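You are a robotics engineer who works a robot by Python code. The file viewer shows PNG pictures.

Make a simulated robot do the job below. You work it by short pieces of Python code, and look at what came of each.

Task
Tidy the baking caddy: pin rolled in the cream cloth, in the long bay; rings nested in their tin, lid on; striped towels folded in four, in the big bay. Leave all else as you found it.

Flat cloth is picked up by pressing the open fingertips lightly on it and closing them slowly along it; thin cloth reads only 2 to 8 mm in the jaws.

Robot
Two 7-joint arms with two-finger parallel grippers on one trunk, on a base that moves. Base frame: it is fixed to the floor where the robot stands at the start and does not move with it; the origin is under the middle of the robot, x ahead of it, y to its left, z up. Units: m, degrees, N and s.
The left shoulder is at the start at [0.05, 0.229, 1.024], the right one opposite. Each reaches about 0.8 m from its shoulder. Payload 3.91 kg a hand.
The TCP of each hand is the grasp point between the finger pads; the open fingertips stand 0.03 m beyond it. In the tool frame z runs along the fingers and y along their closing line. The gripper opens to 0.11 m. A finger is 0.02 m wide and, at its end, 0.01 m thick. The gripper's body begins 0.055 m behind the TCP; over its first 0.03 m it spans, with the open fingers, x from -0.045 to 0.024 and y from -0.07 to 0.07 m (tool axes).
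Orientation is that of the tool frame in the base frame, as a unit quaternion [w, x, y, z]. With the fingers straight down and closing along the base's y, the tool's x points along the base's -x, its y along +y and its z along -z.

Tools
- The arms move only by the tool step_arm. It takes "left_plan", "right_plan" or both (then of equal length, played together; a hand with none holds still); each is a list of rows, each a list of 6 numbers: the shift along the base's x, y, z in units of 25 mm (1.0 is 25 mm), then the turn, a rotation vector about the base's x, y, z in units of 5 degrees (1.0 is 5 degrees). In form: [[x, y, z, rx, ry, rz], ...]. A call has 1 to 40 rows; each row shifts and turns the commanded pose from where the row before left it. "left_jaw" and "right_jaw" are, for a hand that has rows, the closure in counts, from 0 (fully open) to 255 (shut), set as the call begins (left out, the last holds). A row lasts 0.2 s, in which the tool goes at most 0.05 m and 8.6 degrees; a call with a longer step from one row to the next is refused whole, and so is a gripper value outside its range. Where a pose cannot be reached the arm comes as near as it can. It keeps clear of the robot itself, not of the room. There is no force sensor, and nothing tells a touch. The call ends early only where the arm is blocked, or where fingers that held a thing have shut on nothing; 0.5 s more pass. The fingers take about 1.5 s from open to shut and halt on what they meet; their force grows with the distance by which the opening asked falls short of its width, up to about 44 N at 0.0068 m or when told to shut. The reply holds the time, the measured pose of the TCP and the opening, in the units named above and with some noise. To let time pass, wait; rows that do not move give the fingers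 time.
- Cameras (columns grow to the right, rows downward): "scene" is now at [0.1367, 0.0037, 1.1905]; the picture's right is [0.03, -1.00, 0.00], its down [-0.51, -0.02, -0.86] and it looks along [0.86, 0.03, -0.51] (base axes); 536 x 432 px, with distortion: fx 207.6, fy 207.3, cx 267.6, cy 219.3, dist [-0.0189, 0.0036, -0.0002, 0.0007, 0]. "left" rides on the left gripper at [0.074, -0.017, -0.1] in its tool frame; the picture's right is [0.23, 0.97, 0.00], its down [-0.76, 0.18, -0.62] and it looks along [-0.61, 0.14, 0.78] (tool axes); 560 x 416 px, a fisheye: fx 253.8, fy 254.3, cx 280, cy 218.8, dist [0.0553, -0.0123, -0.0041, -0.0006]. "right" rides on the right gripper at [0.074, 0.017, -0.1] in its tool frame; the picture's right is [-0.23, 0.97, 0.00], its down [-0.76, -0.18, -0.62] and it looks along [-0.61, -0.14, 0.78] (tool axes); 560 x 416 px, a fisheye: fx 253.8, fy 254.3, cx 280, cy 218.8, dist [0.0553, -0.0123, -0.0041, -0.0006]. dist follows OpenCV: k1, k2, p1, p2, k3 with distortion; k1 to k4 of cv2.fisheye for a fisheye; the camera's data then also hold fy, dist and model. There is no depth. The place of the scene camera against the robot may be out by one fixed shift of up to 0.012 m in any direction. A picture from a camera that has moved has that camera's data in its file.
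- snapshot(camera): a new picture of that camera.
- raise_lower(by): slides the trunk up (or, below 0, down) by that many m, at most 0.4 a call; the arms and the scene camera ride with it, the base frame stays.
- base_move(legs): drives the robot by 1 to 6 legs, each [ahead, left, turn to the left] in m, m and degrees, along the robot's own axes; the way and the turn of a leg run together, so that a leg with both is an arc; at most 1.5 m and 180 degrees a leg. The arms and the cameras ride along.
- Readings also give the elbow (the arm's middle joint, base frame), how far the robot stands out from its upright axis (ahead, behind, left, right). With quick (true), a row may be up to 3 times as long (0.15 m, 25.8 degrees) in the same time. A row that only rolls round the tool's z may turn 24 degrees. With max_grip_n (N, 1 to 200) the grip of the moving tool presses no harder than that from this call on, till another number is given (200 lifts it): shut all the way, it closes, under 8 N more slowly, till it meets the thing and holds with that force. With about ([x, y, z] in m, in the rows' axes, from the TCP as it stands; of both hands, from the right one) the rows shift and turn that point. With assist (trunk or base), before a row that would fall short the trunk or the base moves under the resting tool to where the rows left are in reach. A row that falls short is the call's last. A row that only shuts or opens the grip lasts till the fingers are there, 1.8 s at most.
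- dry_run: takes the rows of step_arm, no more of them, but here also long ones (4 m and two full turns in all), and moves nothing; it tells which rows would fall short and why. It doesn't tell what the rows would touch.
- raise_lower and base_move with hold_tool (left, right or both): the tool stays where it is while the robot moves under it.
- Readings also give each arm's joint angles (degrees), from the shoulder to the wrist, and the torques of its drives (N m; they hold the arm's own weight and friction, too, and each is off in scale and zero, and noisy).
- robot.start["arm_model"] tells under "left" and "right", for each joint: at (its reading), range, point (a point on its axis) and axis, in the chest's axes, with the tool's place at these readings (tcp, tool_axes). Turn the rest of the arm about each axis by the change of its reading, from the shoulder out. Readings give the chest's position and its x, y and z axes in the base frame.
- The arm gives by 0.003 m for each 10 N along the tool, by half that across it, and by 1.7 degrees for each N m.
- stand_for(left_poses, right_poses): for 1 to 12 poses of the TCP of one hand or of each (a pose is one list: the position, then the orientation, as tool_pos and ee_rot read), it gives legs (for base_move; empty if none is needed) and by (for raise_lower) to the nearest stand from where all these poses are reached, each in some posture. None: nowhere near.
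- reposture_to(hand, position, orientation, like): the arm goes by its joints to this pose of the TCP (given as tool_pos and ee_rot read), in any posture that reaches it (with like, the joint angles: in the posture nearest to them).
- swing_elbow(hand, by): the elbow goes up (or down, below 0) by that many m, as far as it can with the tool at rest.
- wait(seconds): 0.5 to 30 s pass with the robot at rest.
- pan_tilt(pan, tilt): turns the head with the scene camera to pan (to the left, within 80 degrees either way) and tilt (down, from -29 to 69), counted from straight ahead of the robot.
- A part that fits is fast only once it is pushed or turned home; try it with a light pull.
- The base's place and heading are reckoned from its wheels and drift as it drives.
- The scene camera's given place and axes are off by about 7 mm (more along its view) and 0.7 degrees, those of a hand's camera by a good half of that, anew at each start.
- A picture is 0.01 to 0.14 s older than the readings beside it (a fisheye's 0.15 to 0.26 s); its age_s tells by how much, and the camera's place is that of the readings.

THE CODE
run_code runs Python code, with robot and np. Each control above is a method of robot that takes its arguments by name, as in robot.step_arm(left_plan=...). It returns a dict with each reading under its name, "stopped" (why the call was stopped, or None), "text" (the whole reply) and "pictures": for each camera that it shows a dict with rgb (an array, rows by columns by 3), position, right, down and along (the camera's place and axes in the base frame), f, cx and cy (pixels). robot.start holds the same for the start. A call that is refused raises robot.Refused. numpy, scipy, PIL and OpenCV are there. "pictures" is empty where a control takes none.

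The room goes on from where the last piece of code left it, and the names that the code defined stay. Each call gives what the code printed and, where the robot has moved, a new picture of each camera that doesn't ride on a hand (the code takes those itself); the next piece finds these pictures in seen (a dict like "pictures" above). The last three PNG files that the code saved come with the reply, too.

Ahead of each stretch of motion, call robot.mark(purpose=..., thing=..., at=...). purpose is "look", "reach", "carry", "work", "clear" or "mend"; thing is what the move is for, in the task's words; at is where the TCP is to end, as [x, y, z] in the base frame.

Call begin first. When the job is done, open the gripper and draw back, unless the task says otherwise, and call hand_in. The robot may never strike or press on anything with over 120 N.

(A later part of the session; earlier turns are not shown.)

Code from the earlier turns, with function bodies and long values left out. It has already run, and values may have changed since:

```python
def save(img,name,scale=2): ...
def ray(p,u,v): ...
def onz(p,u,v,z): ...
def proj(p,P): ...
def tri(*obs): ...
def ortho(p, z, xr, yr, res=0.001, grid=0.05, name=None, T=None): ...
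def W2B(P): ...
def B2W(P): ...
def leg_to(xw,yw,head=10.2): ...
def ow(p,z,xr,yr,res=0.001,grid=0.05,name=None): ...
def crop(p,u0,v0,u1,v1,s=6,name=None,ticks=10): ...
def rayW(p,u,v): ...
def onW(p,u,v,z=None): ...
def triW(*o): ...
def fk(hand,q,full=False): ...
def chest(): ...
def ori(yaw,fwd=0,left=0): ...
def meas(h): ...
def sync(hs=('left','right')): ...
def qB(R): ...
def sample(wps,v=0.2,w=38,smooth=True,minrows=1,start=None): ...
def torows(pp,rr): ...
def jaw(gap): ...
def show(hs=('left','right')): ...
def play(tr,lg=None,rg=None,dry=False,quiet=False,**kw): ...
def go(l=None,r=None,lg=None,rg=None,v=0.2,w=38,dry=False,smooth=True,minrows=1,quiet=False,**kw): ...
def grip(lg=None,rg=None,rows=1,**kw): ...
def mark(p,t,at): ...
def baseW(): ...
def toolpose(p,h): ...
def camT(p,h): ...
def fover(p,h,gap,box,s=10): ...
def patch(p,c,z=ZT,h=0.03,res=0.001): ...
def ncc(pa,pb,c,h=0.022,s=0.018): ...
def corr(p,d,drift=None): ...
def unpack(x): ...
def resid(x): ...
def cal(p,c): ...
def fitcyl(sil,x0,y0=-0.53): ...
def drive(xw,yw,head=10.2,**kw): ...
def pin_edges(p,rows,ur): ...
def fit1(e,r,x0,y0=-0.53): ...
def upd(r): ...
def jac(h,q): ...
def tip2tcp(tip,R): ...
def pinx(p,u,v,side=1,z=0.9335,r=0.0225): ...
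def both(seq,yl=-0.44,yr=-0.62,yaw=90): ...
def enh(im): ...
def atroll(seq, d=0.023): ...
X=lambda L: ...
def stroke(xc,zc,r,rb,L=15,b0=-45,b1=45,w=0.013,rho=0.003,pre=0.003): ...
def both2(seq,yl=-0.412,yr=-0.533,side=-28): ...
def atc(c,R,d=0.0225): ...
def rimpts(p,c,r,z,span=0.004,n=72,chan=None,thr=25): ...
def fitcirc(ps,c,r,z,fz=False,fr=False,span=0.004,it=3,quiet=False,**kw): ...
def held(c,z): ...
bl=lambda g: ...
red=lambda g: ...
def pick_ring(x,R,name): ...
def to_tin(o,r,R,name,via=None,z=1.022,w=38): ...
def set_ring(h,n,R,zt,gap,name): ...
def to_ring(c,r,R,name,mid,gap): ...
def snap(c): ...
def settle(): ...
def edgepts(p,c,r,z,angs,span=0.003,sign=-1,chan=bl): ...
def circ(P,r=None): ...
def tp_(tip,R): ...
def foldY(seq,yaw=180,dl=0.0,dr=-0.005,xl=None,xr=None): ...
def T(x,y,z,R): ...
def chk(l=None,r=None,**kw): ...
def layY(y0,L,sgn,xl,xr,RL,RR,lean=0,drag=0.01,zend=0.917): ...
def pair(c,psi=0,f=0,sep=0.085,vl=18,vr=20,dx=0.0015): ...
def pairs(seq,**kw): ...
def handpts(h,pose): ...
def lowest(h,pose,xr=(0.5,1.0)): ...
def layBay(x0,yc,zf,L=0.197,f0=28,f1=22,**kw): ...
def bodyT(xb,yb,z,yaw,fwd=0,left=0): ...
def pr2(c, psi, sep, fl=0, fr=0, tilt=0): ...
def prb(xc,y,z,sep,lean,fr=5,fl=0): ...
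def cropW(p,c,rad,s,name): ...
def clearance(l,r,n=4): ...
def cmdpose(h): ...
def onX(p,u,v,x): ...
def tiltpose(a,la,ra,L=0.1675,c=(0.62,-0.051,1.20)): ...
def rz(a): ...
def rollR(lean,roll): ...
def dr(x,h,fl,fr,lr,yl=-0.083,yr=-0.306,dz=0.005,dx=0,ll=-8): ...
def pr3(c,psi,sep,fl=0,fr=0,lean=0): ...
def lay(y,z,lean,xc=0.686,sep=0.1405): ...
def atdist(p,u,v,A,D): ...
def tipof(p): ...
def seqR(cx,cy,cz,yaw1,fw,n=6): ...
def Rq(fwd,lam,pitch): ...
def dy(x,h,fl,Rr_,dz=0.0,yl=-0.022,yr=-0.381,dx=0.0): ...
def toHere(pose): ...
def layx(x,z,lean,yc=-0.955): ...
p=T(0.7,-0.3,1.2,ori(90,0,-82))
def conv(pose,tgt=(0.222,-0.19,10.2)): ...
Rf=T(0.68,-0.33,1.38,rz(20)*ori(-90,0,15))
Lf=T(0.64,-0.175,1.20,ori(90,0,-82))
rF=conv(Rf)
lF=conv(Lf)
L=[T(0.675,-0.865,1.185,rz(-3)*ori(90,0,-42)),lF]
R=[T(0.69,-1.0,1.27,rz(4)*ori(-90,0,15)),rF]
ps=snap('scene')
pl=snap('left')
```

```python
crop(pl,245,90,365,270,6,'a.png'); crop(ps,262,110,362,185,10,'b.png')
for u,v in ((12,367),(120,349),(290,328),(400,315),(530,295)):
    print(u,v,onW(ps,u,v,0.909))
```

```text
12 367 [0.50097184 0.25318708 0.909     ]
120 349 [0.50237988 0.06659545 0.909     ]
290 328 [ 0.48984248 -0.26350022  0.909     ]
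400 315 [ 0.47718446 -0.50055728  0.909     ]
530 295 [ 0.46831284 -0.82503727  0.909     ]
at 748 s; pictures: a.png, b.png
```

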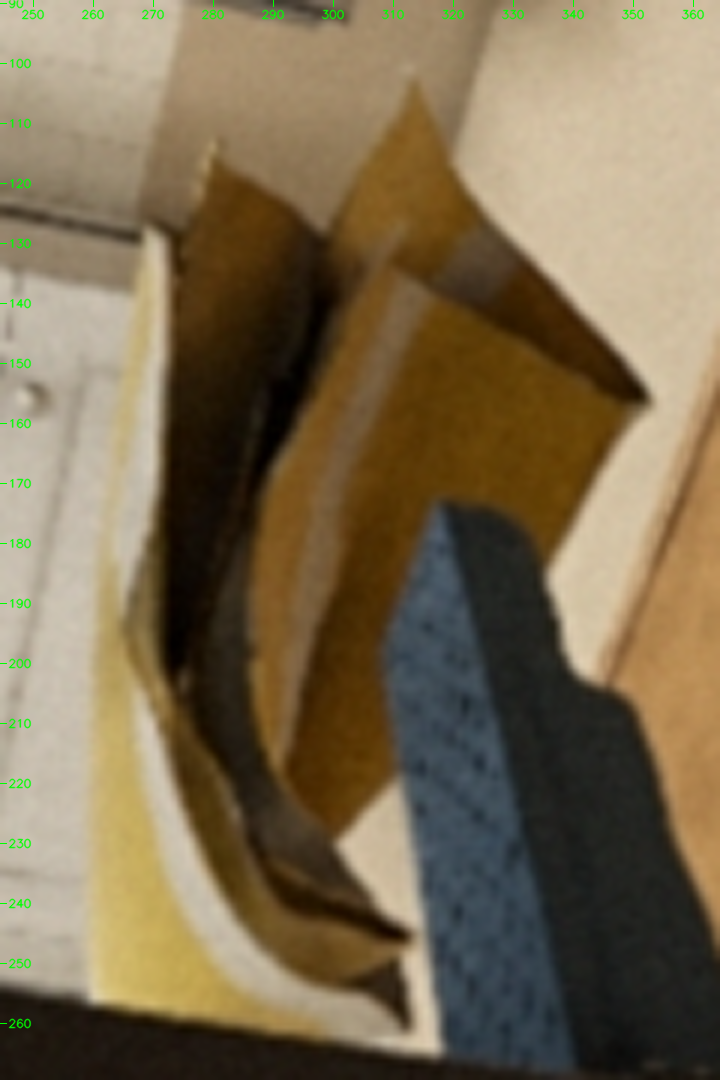

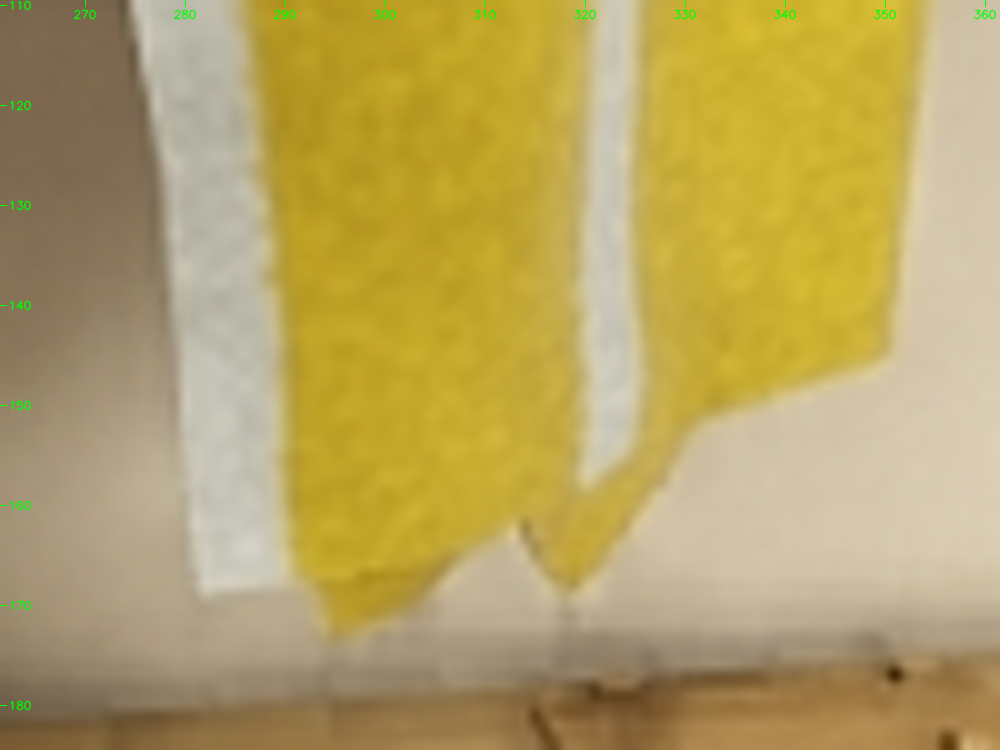

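```python
P1=triW((ps,281.5,169.3),(pl,271.3,127.5)); print('P1',P1)
Q1=triW((ps,295.2,173.8),(pl,280,114.5)); print('Q1',Q1)
Q2=triW((ps,318.5,169.2),(pl,313.5,102.5)); print('Q2',Q2)
# white edge above: intersect scene edge pixels with left-cam edge curve
curve=np.array([(271.5,128),(272.5,140),(272.5,150),(271.5,165),(270,178),(267,188),(266,196),(270,207),(274,220),(279,232),(286,244),(295,253)])
from scipy.interpolate import interp1d
t=np.linspace(0,len(curve)-1,200); cc=interp1d(np.arange(len(curve)),curve,axis=0)(t)
for u,v in ((280.5,158),(279.5,146),(278.8,135),(277.3,122),(274.7,110)):
    best=min(((triW((ps,u,v),(pl,a,b)),a,b) for a,b in cc),key=lambda r:r[0][1][0])
    print((u,v),best)
print(onW(ps,221,155,1.2))
lm=meas('left'); print(lm[1].as_matrix().round(3))
for s in (1,-1):
    tp=tipof(lm)+lm[1].apply([0,s*0.0275,0]); print(proj(ps,W2B(tp)),proj(pl,W2B(tp)))
```

```text
P1 (array([ 0.6398, -0.2632,  1.1868]), [0.0011, 0.0011])
Q1 (array([ 0.6447, -0.2876,  1.1753]), [0.003, 0.003])
Q2 (array([ 0.6817, -0.3438,  1.158 ]), [0.0038, 0.0038])
(280.5, 158) ((array([ 0.645 , -0.2622,  1.2025]), [0.0001, 0.0001]), np.float64(272.5), np.float64(144.3718592964824))
(279.5, 146) ((array([ 0.6482, -0.2605,  1.2206]), [0.0002, 0.0002]), np.float64(271.57035175879395), np.float64(163.94472361809045))
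(278.8, 135) ((array([ 0.6495, -0.259 ,  1.2371]), [0.0, 0.0]), np.float64(269.06532663316585), np.float64(181.11557788944725))
(277.3, 122) ((array([ 0.6514, -0.2566,  1.2547]), [0.0001, 0.0001]), np.float64(266.9849246231156), np.float64(198.70854271356785))
(274.7, 110) ((array([ 0.6595, -0.2539,  1.2683]), [0.0, 0.0]), np.float64(272.07035175879395), np.float64(213.7286432160804))
[ 0.67468301 -0.17010247  1.2       ]
[[ 0.005  1.    -0.018]
 [ 0.139 -0.019 -0.99 ]
 [-0.99   0.002 -0.139]]
[224.81772116 154.56262136] [319.45555444 187.56866621]
[224.51666911 172.7159098 ] [229.70334552 168.75908528]
at 748 s; pictures: none, as the robot has not moved
```

```python
RL=ori(90,0,-82)
L=[T(0.643,-0.245,1.201,RL),T(0.642,-0.272,1.199,RL),T(0.630,-0.275,1.199,RL),T(0.620,-0.277,1.199,RL),T(0.617,-0.286,1.199,RL)]
mark('mend','yellow striped towel',L[-1][0])
go(l=L,lg=0.022,v=0.06)
settle()
ps=snap('scene'); pl=snap('left')
crop(pl,215,70,365,250,6,'a.png'); crop(ps,242,110,362,200,9,'b.png')
```

```text
left pos [ 0.6166 -0.2576  1.2034] err mm [-0.4 -1.3  0.2] rot err 0.1 gap 0.022 q [56.3, 28.6, -50.6, 117.5, 94.6, -41.5, -20.4] tq [12.71, -0.66, 4.94, 2.42, 0.28, 0.89, 0.05] elb [0.53 0.18 1.08]
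at 752 s; pictures: scene, a.png, b.png
```

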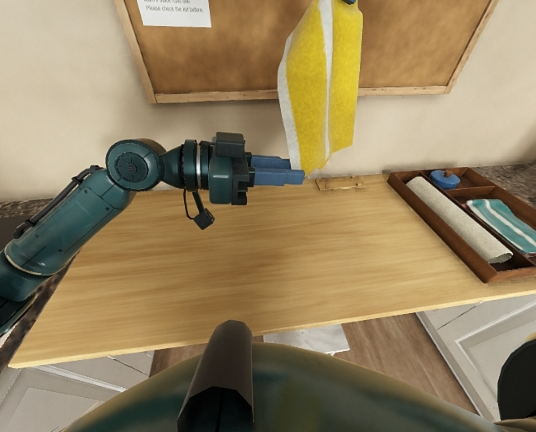

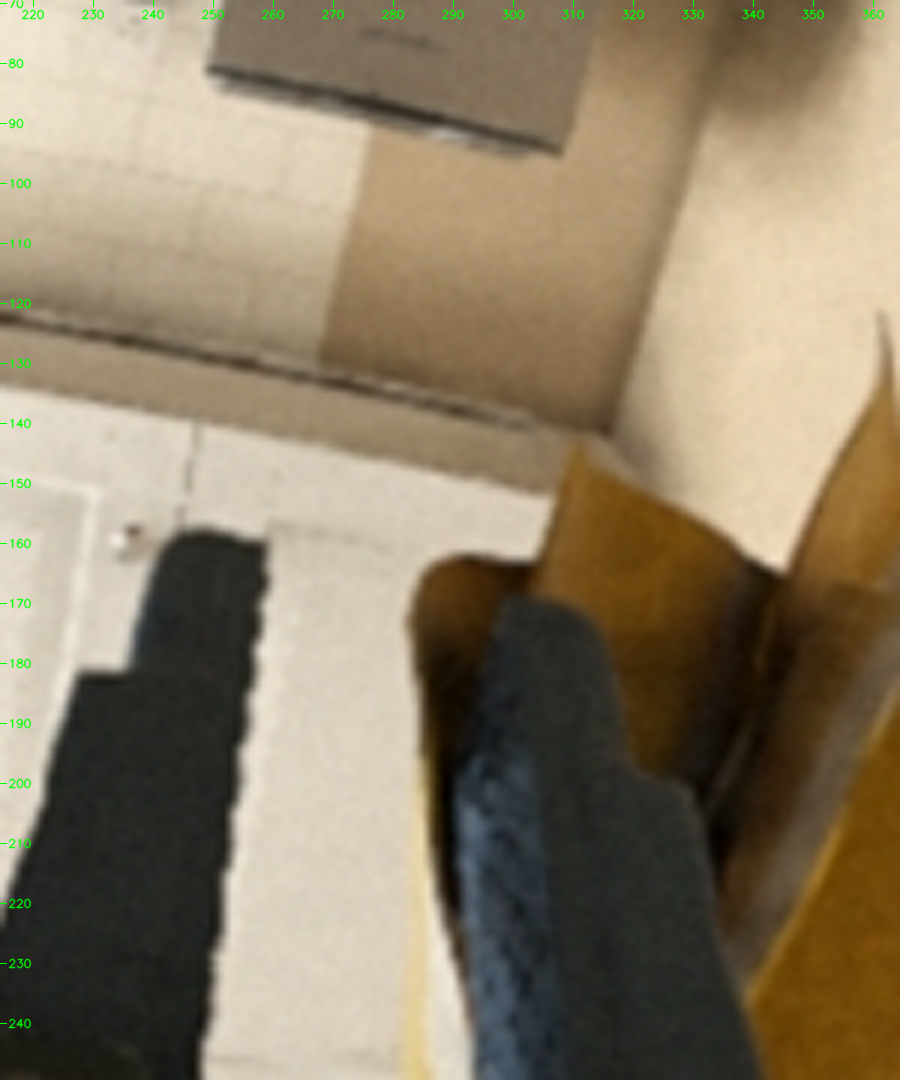

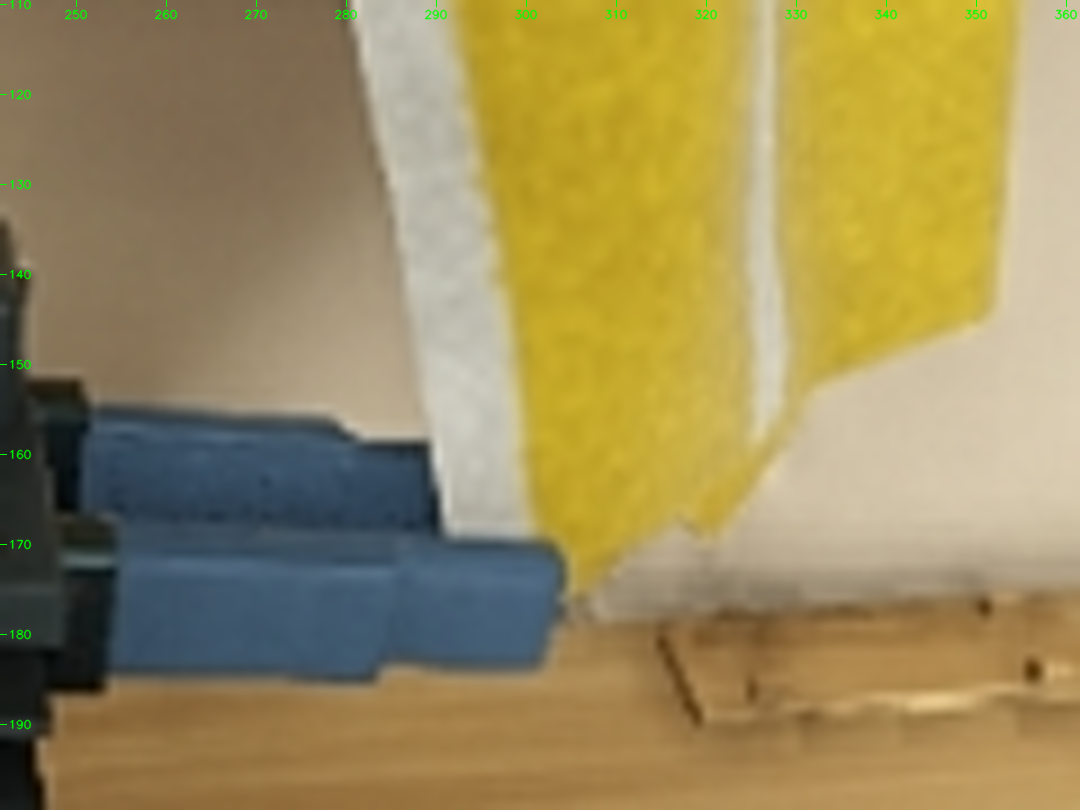

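```python
grip(lg=0,max_grip_n=30)
ps=snap('scene'); pl=snap('left')
crop(pl,215,70,365,250,6,'a.png'); crop(ps,242,110,362,200,9,'b.png')
```

```text
left pos [ 0.6169 -0.2573  1.2035] err mm [-0.1 -1.   0.3] rot err 0.3 gap 0.0018 q [56.3, 28.6, -50.6, 117.5, 94.7, -41.5, -20.5] tq [12.02, -0.21, 5.31, 2.52, 0.25, 0.87, 0.01] elb [0.53 0.18 1.08]
at 753 s; pictures: scene, a.png, b.png
```

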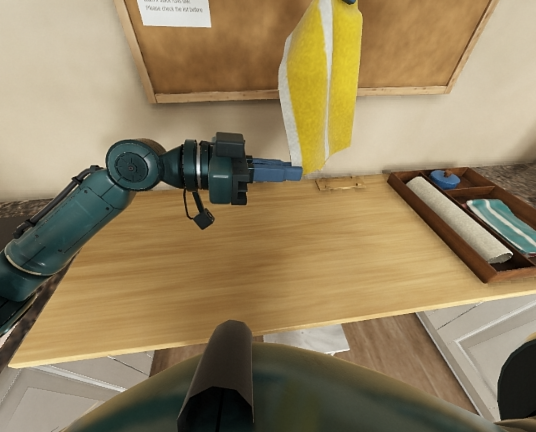

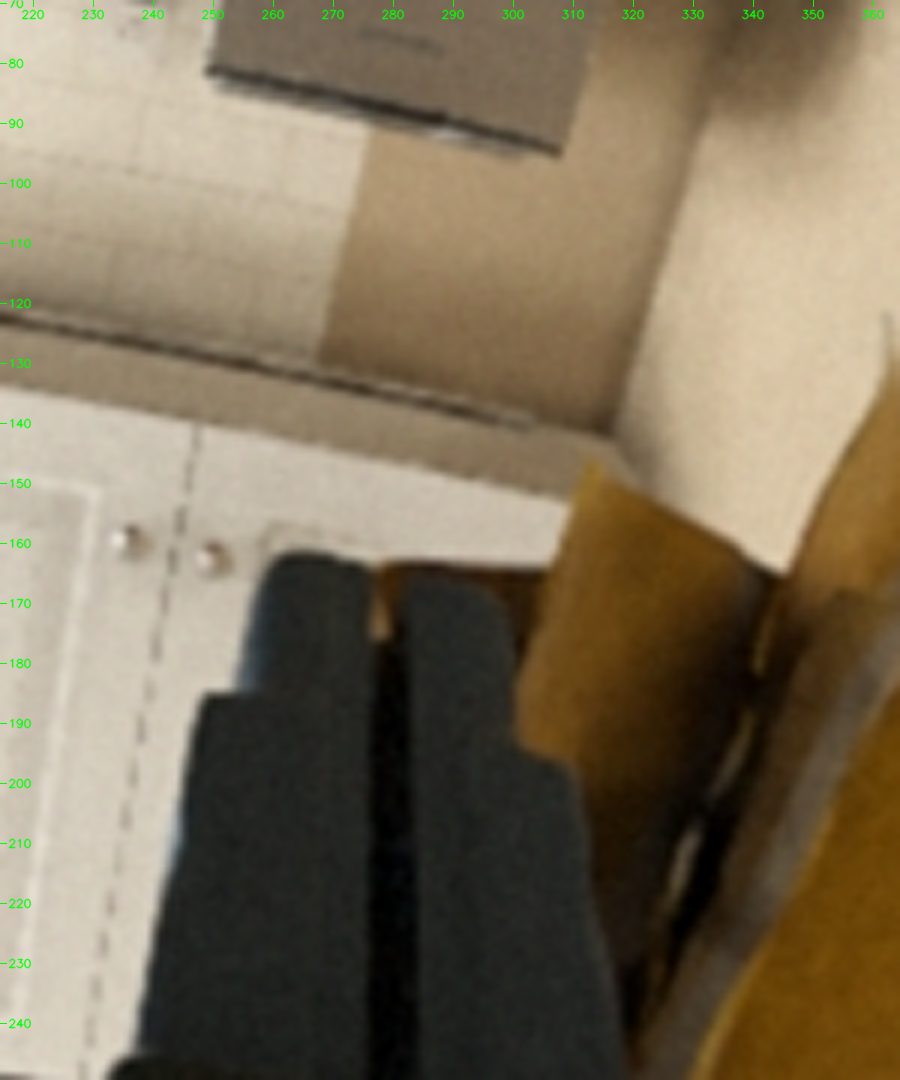

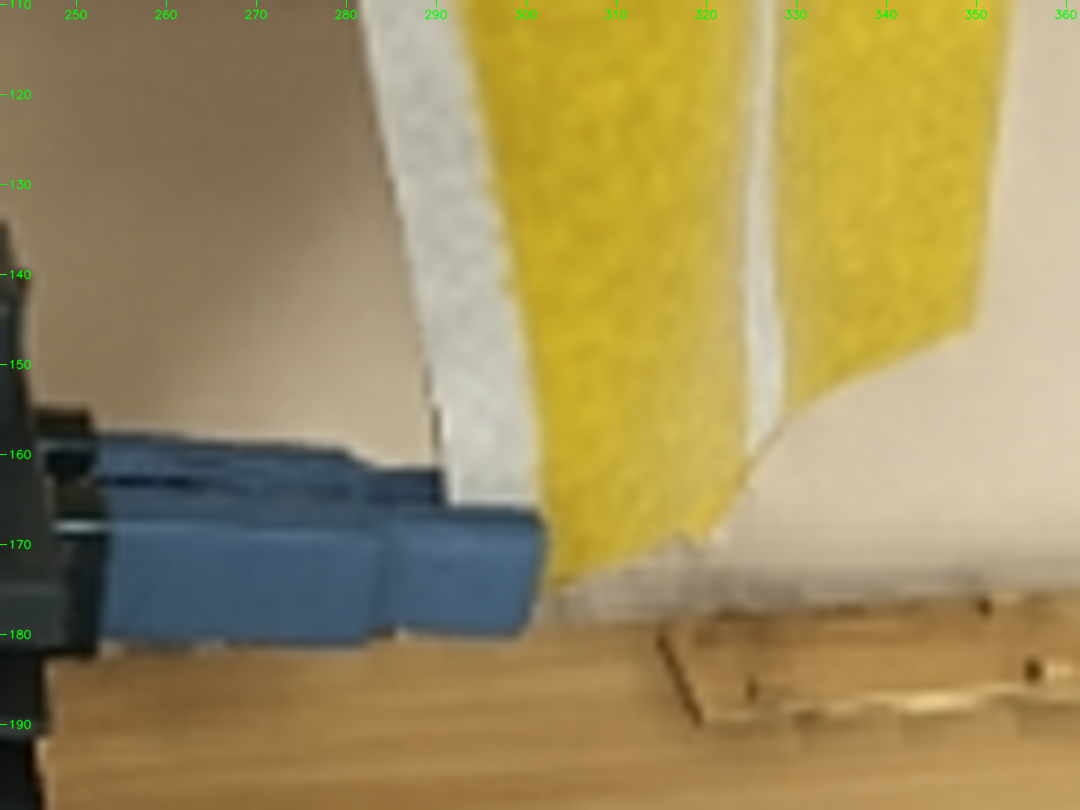

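```python
L1=[T(0.595,-0.225,1.29,ori(88,8,-55)),T(0.595,-0.195,1.38,ori(84,18,-25)),T(0.60,-0.20,1.45,ori(80,28,-8))]
R1=[T(0.675,-0.335,1.35,rz(15)*ori(-90,0,20)),T(0.655,-0.33,1.32,rz(10)*ori(-90,0,27)),T(0.635,-0.315,1.295,rz(5)*ori(-90,0,35))]
L2=[T(0.60,-0.19,1.49,ori(78,32,-3)),T(0.60,-0.18,1.51,ori(76,34,0))]
R2=[T(0.62,-0.36,1.27,ori(-90,0,55)),T(0.58,-0.38,1.17,ori(-90,0,85))]
print(chk(L1+L2,R1+R2)); print(clearance([meas('left')]+L1+L2,[meas('right')]+R1+R2))
for a,b in zip(L1,R1): print(np.linalg.norm(tipof(a)-tipof(b)))
print(np.linalg.norm(tipof(meas('left'))-tipof(meas('right'))))
```

```text
20 rows; every row is in reach
OK
0.135
0.14866068747318514
0.1594521871910197
0.19615045245933033
0.19773481597017742
at 753 s; pictures: scene
```

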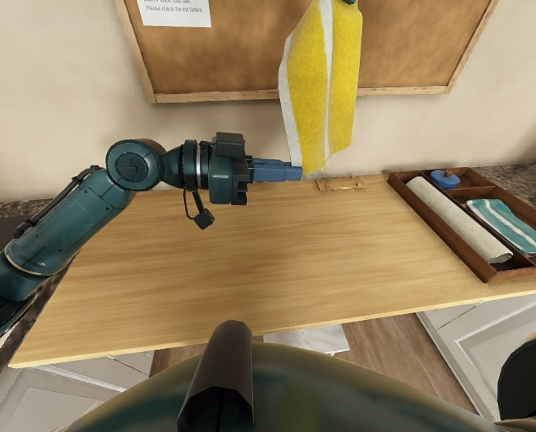

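```python
L1[-1]=T(0.60,-0.205,1.44,ori(80,28,-8))
R2=[T(0.63,-0.37,1.29,ori(-90,0,52)),T(0.58,-0.37,1.17,ori(-90,0,85))]
mark('mend','yellow striped towel',L2[-1][0])
go(l=L1,r=R1,v=0.2,quiet=True)
go(l=L2,r=R2,rg=0.045,v=0.15)
settle()
ps=snap('scene'); pl=snap('left'); pr=snap('right')
save(pl['rgb'],'l.png'); save(pr['rgb'],'r.png'); save(ps['rgb'],'s.png')
```

```text
left pos [ 0.5826 -0.1812  1.5345] err mm [-0.6 -1.2 -0.4] rot err 0.2 gap 0.0018 q [153.1, 4.2, -81.7, 57.9, 110.4, -113.6, -42.8] tq [8.13, 3.52, 1.95, -2.49, -0.39, 0.23, 0.04] elb [0.42 0.05 1.5 ]
right pos [ 0.581  -0.401   1.1726] err mm [ 1.  -1.1 -0. ] rot err 0.2 gap 0.0452 q [107.3, 85.8, -115.1, 116.5, -3.8, 60.2, 84.2] tq [7.24, -3.49, 5.52, -0.19, 0.78, 0.08, 0.02] elb [ 0.31 -0.72  1.23]
at 760 s; pictures: scene, l.png, r.png, s.png
```

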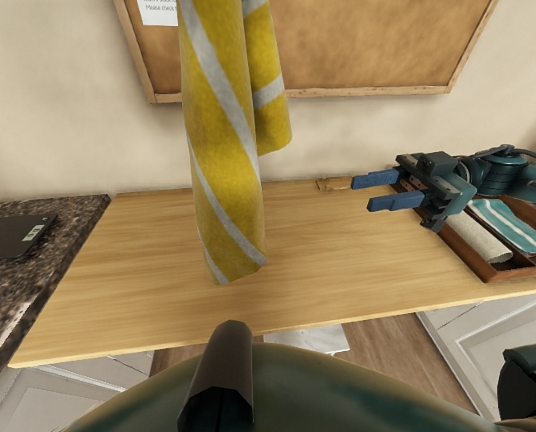

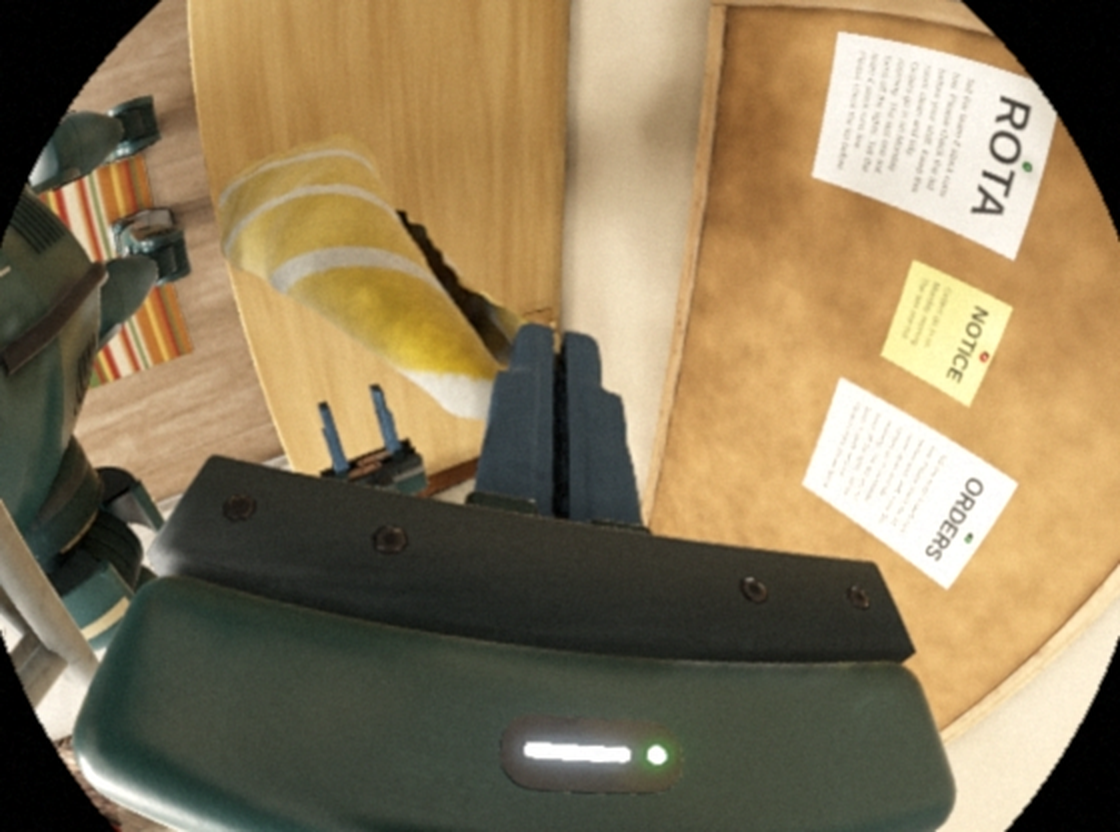

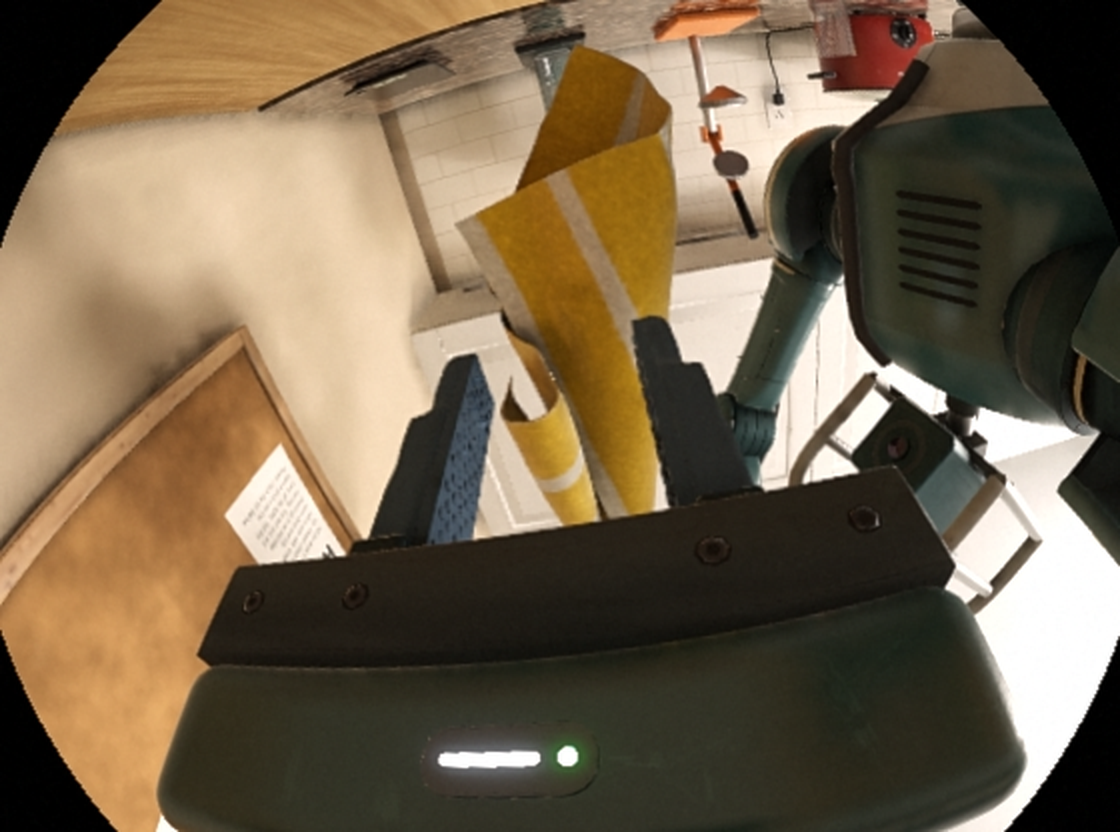

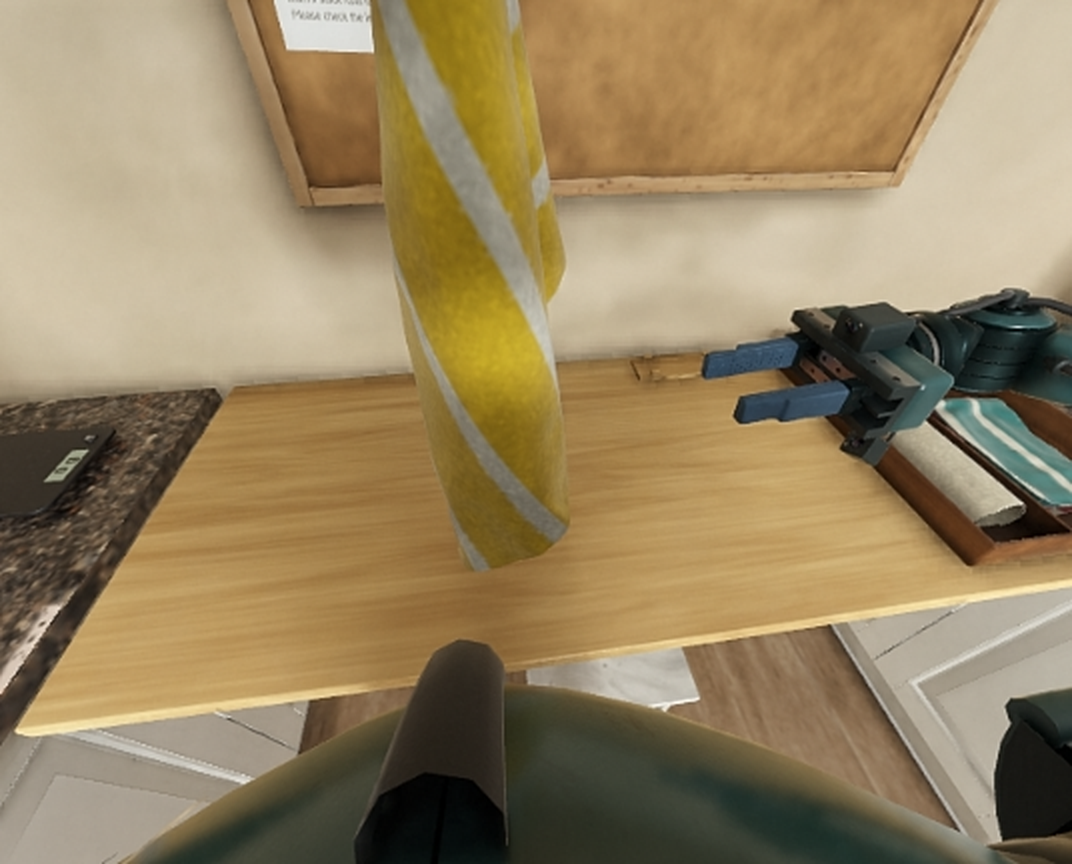

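```python
import time
time.sleep(3.0)
ps=snap('scene'); pl=snap('left'); pr=snap('right')
crop(pr,200,10,360,270,4,'a.png'); crop(ps,170,100,310,300,5,'b.png'); crop(pl,90,50,290,230,5,'c.png')
```

```text
at 764 s; pictures: a.png, b.png, c.png
```

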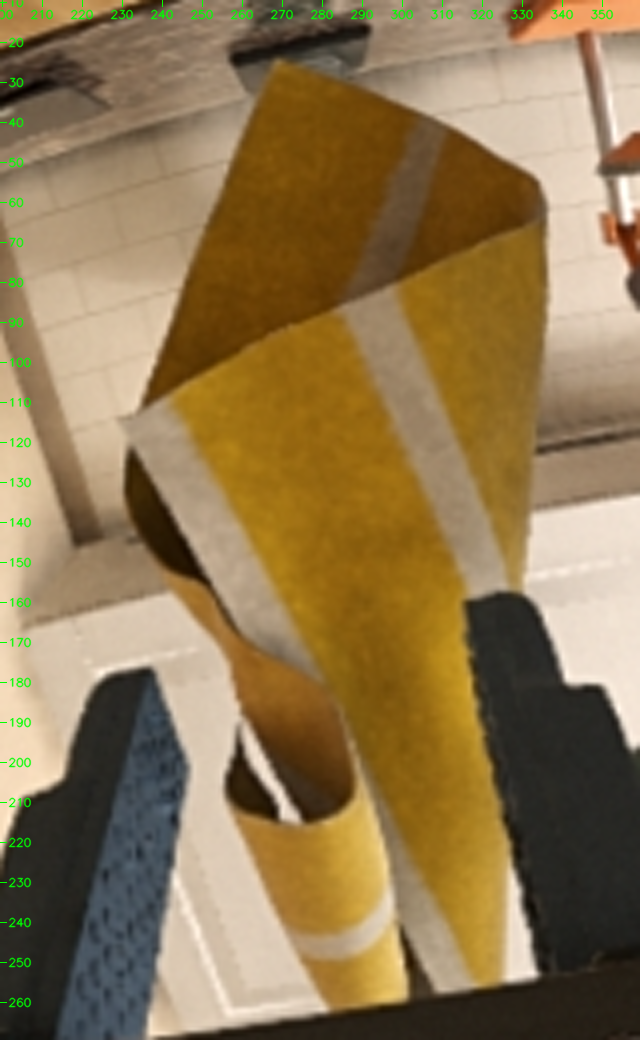

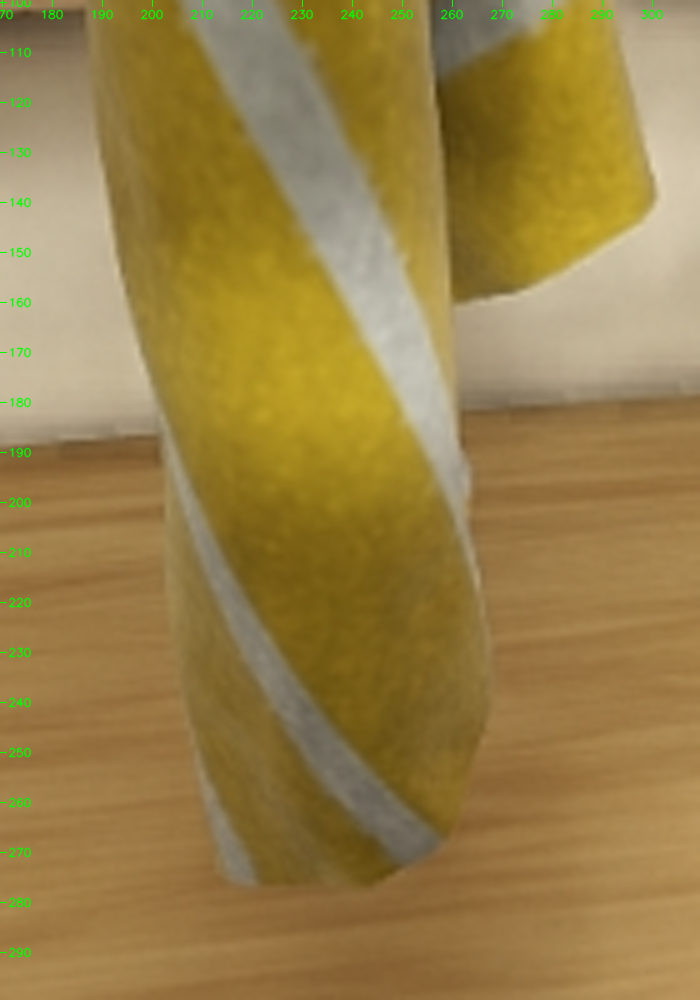

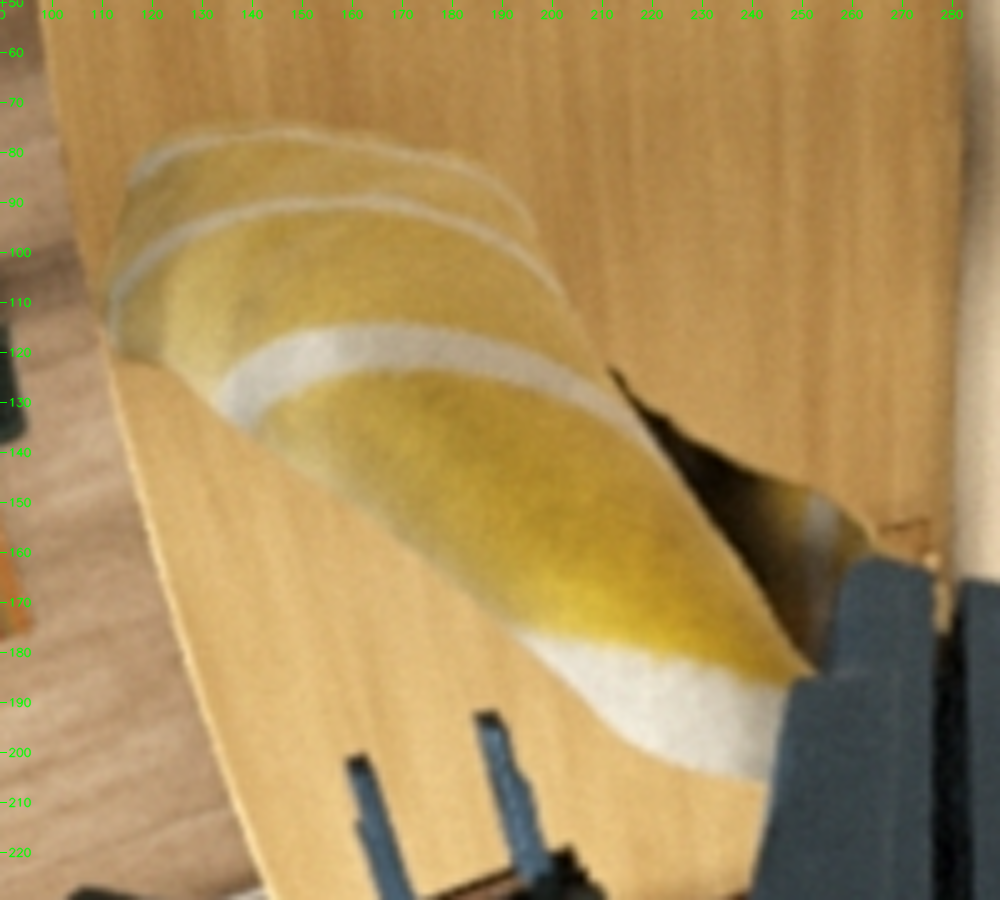

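```python
P2=triW((ps,262.5,193),(pr,229,113.5)); print(P2)
for sv in (215,222,230): print(triW((ps,265.5+(sv-215)*0.12,sv),(pr,291,84)))
A=tipof(meas('left')); print(A, np.linalg.norm(P2[0]-A))
R0=ori(76,34,0)
for ang in (-70,-85):
    La=[T(0.60+0.02*k/4,-0.18,1.51,rz(ang*k/4)*R0) for k in range(1,5)]
    print(ang,chk(La,None), rz(ang).apply(P2[0]-A))
```

```text
(array([ 0.6347, -0.2311,  1.1427]), [0.0024, 0.0024])
(array([ 0.5705, -0.2276,  1.1362]), [0.0135, 0.0135])
(array([ 0.5671, -0.228 ,  1.1321]), [0.0081, 0.0081])
(array([ 0.5628, -0.2285,  1.1277]), [0.0021, 0.0021])
[ 0.59943447 -0.18133427  1.50955949] 0.3718953753454068
12 rows; every row is in reach
-70 OK [-0.03470297 -0.05015964 -0.36685949]
14 rows; every row is in reach
-85 OK [-0.04650276 -0.0394687  -0.36685949]
at 765 s; pictures: scene
```

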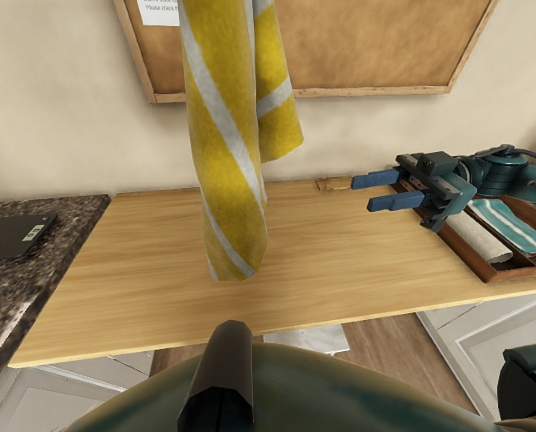

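```python
La=[T(0.60+0.035*k/4,-0.18,1.51,rz(-85*k/4)*R0) for k in range(1,5)]
Ra=[T(0.58+0.01*k/4,-0.37+0.06*k/4,1.17+0.008*k/4,ori(-90,0,85-13*k/4)) for k in range(1,5)]
assert chk(La,Ra)=='OK'
mark('mend','yellow striped towel',Ra[-1][0])
go(l=La,r=Ra,v=0.15,w=24)
settle(); time.sleep(1.5)
ps=snap('scene'); pl=snap('left'); pr=snap('right')
crop(pr,190,10,370,270,4,'a.png'); crop(ps,170,100,350,300,5,'b.png')
```

```text
14 rows; every row is in reach
left pos [ 0.6334 -0.1643  1.5351] err mm [-0.1 -1.   0.2] rot err 0.3 gap 0.0018 q [134.2, 7.7, -60.8, 40.5, 121.1, -113.0, -124.2] tq [11.85, 1.08, 1.79, -0.09, 0.23, 0.54, -0.05] elb [0.5  0.07 1.45]
right pos [ 0.5899 -0.3397  1.1871] err mm [-0.1 -1.2 -0.2] rot err 0.2 gap 0.0452 q [116.2, 76.3, -115.3, 121.6, -16.0, 48.8, 102.2] tq [7.66, -4.41, 4.95, -0.35, 0.78, -0.37, 0.03] elb [ 0.36 -0.71  1.26]
at 770 s; pictures: scene, a.png, b.png
```

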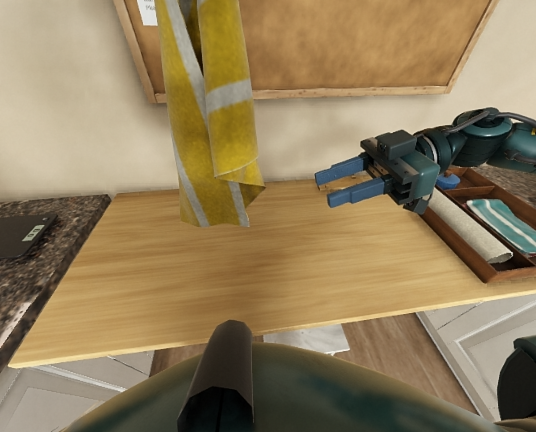

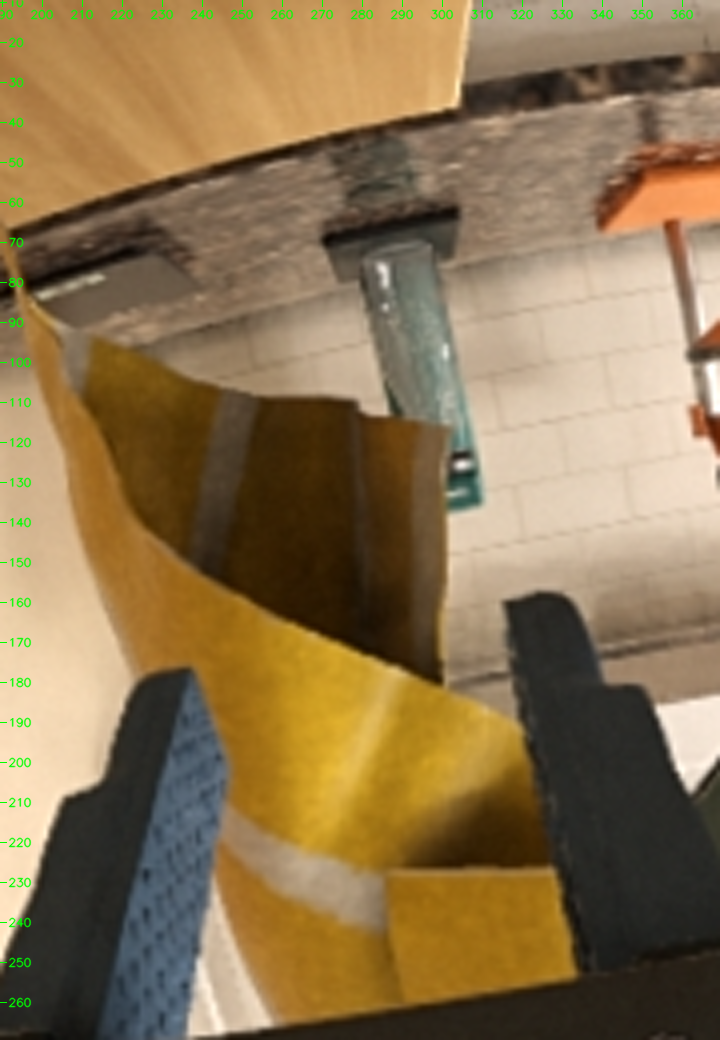

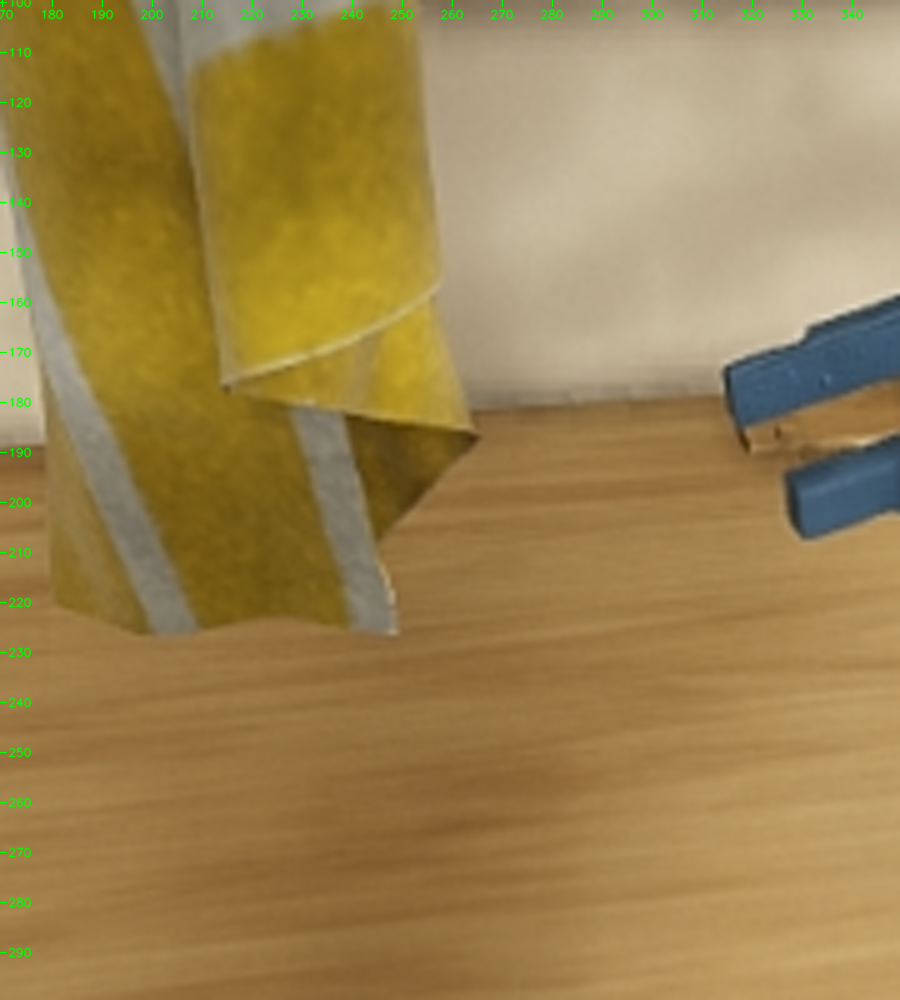

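```python
time.sleep(1.0)
ps=snap('scene'); pr=snap('right')
crop(pr,250,90,340,200,8,'a.png'); crop(ps,190,160,280,240,10,'b.png')
print(triW((ps,249,226.3),(pr,301.5,116)))
print(triW((ps,205,226),(pr,278,110)))
print(triW((ps,265,186),(pr,225,139)))
rm=meas('right')
for s in (1,-1):
    for a in (0.01,-0.01):
        tp=tipof(rm)+rm[1].apply([a,s*0.0226,0]); print(tp.round(4),proj(ps,W2B(tp)).round(1),proj(pr,W2B(tp)).round(1))
```

```text
(array([ 0.5667, -0.2016,  1.1395]), [0.0001, 0.0001])
(array([ 0.5923, -0.1336,  1.1243]), [0.0004, 0.0004])
(array([ 0.6405, -0.2363,  1.149 ]), [0.0057, 0.0057])
[ 0.5672 -0.3142  1.1682] [325.8 203.6] [314. 160.]
[ 0.5673 -0.3081  1.1873] [324.3 193.4] [319.1 189.1]
[ 0.6124 -0.3142  1.1681] [315.7 185.5] [238.1 176.1]
[ 0.6125 -0.3081  1.1872] [313.9 175.5] [248.1 203.1]
at 770 s; pictures: a.png, b.png
```

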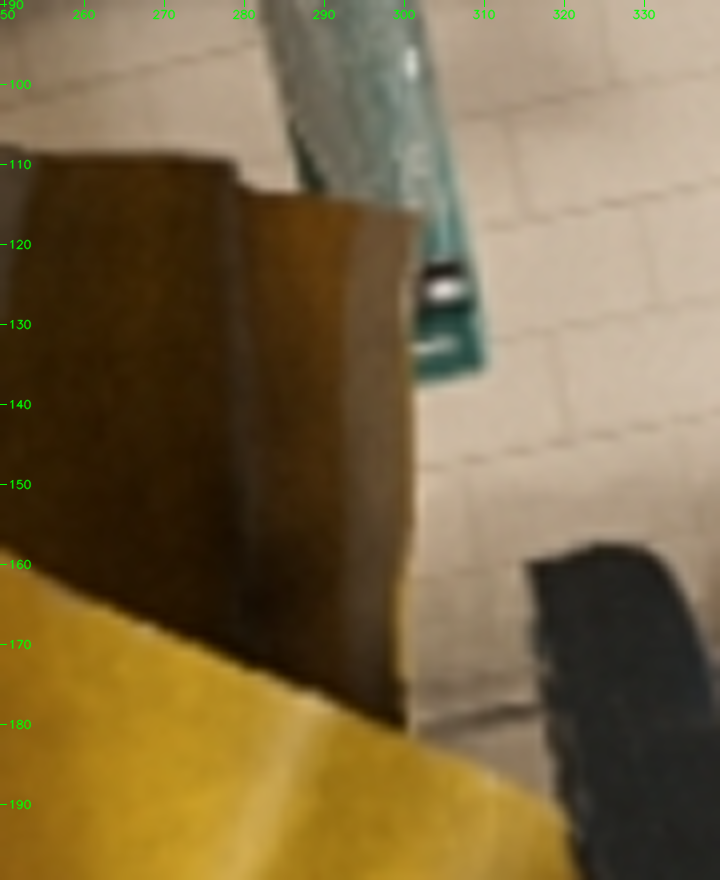

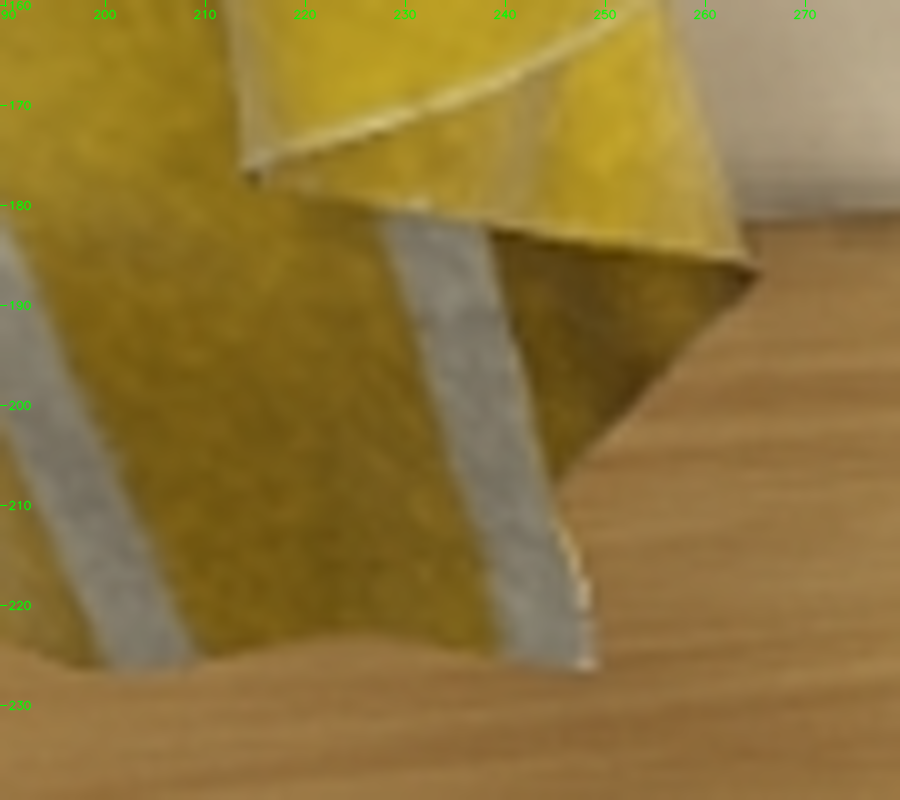

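```python
curve=np.array([(212,108),(218,126),(225,139),(238,151),(260,163),(280,172),(300,181),(320,192),(335,203)])
t=np.linspace(0,len(curve)-1,300); cc=interp1d(np.arange(len(curve)),curve,axis=0)(t)
for u,v in ((265,186),(258,184.5),(250,183.5),(240,182),(230,180),(220,178)):
    best=min(((triW((ps,u,v),(pr,a,b)),a,b) for a,b in cc),key=lambda r:r[0][1][0])
    print((u,v),best[0],round(best[1]),round(best[2]))
curve=np.array([(301.5,116),(301,135),(301,152),(299.5,165),(300,180)])
t=np.linspace(0,len(curve)-1,300); cc=interp1d(np.arange(len(curve)),curve,axis=0)(t)
for u,v in ((248.3,219),(245,208),(241.5,195),(238.5,183)):
    best=min(((triW((ps,u,v),(pr,a,b)),a,b) for a,b in cc),key=lambda r:r[0][1][0])
    print((u,v),best[0],round(best[1]),round(best[2]))
print(triW((ps,240,225),(pr,293.5,115)))
```

```text
(265, 186) (array([ 0.5743, -0.227 ,  1.2035]), [0.0, 0.0]) 308 185
(258, 184.5) (array([ 0.5688, -0.2175,  1.2106]), [0.0, 0.0]) 314 189
(250, 183.5) (array([ 0.5682, -0.2075,  1.2136]), [0.0, 0.0]) 315 189
(240, 182) (array([ 0.5655, -0.1955,  1.2189]), [0.0, 0.0]) 318 191
(230, 180) (array([ 0.561 , -0.1844,  1.2259]), [0.0, 0.0]) 322 193
(220, 178) (array([ 0.5586, -0.1739,  1.2312]), [0.0, 0.0]) 324 195
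(248.3, 219) (array([ 0.5697, -0.2017,  1.1519]), [0.0, 0.0]) 301 129
(245, 208) (array([ 0.5736, -0.1986,  1.1701]), [0.0, 0.0]) 301 147
(241.5, 195) (array([ 0.579 , -0.1957,  1.189 ]), [0.0, 0.0]) 300 166
(238.5, 183) (array([ 0.5822, -0.1933,  1.2052]), [0.001, 0.001]) 300 180
(array([ 0.5744, -0.1887,  1.1365]), [0.0002, 0.0002])
at 770 s; pictures: none, as the robot has not moved
```

```python
RR=rz(-25)*ori(-90,0,78); es=RR.apply([0,0,1]); print(es)
G=np.array([0.577,-0.175,1.1463])
Ra=[T(0.565,-0.265,1.166,rz(-15)*ori(-90,0,76)),T(*(G-0.045*es),RR),T(*G,RR)]
assert chk(None,Ra)=='OK'
mark('mend','yellow striped towel',Ra[-1][0])
go(r=Ra,v=0.08)
settle()
ps=snap('scene'); pr=snap('right')
crop(pr,210,110,360,260,6,'a.png'); crop(ps,190,160,300,250,9,'b.png')
```

```text
[ 0.41338304  0.88650279 -0.20791169]
7 rows; right hand would fall short: row 4, 5 (row 4: joint 4 at its end (1 is at the shoulder); short by 0.01 m and 2.0 degrees; the last pose is in reach with the trunk moved by 0.05 m; with assist the robot looks for a place from which the rows are in reach)
Traceback (most recent call last):
  File "code280", line 4, in <module>
    assert chk(None,Ra)=='OK'
           ^^^^^^^^^^^^^^^^^^
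AssertionError
at 770 s; pictures: scene
```

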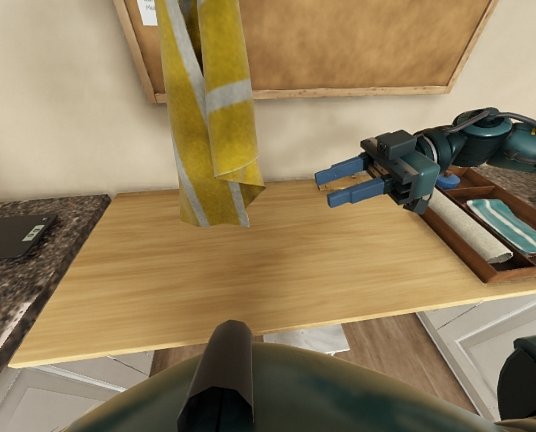

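```python
RR=rz(-15)*ori(-90,0,78); es=RR.apply([0,0,1])
G=np.array([0.576,-0.1745,1.1463])
Ra=[T(0.57,-0.265,1.166,rz(-8)*ori(-90,0,76)),T(*(G-0.045*es),RR),T(*G,RR)]
assert chk(None,Ra)=='OK'
mark('mend','yellow striped towel',Ra[-1][0])
go(r=Ra,v=0.08)
settle()
ps=snap('scene'); pr=snap('right')
crop(pr,210,110,360,260,6,'a.png'); crop(ps,190,160,300,250,9,'b.png')
```

```text
6 rows; every row is in reach
right pos [ 0.5681 -0.204   1.1517] err mm [-0.3 -1.2 -0.8] rot err 0.2 gap 0.0452 q [103.6, 58.1, -113.3, 139.9, -17.5, -4.6, 104.1] tq [8.7, -1.47, 4.76, -0.05, -0.01, -0.34, 0.04] elb [ 0.45 -0.67  1.26]
at 773 s; pictures: scene, a.png, b.png
```

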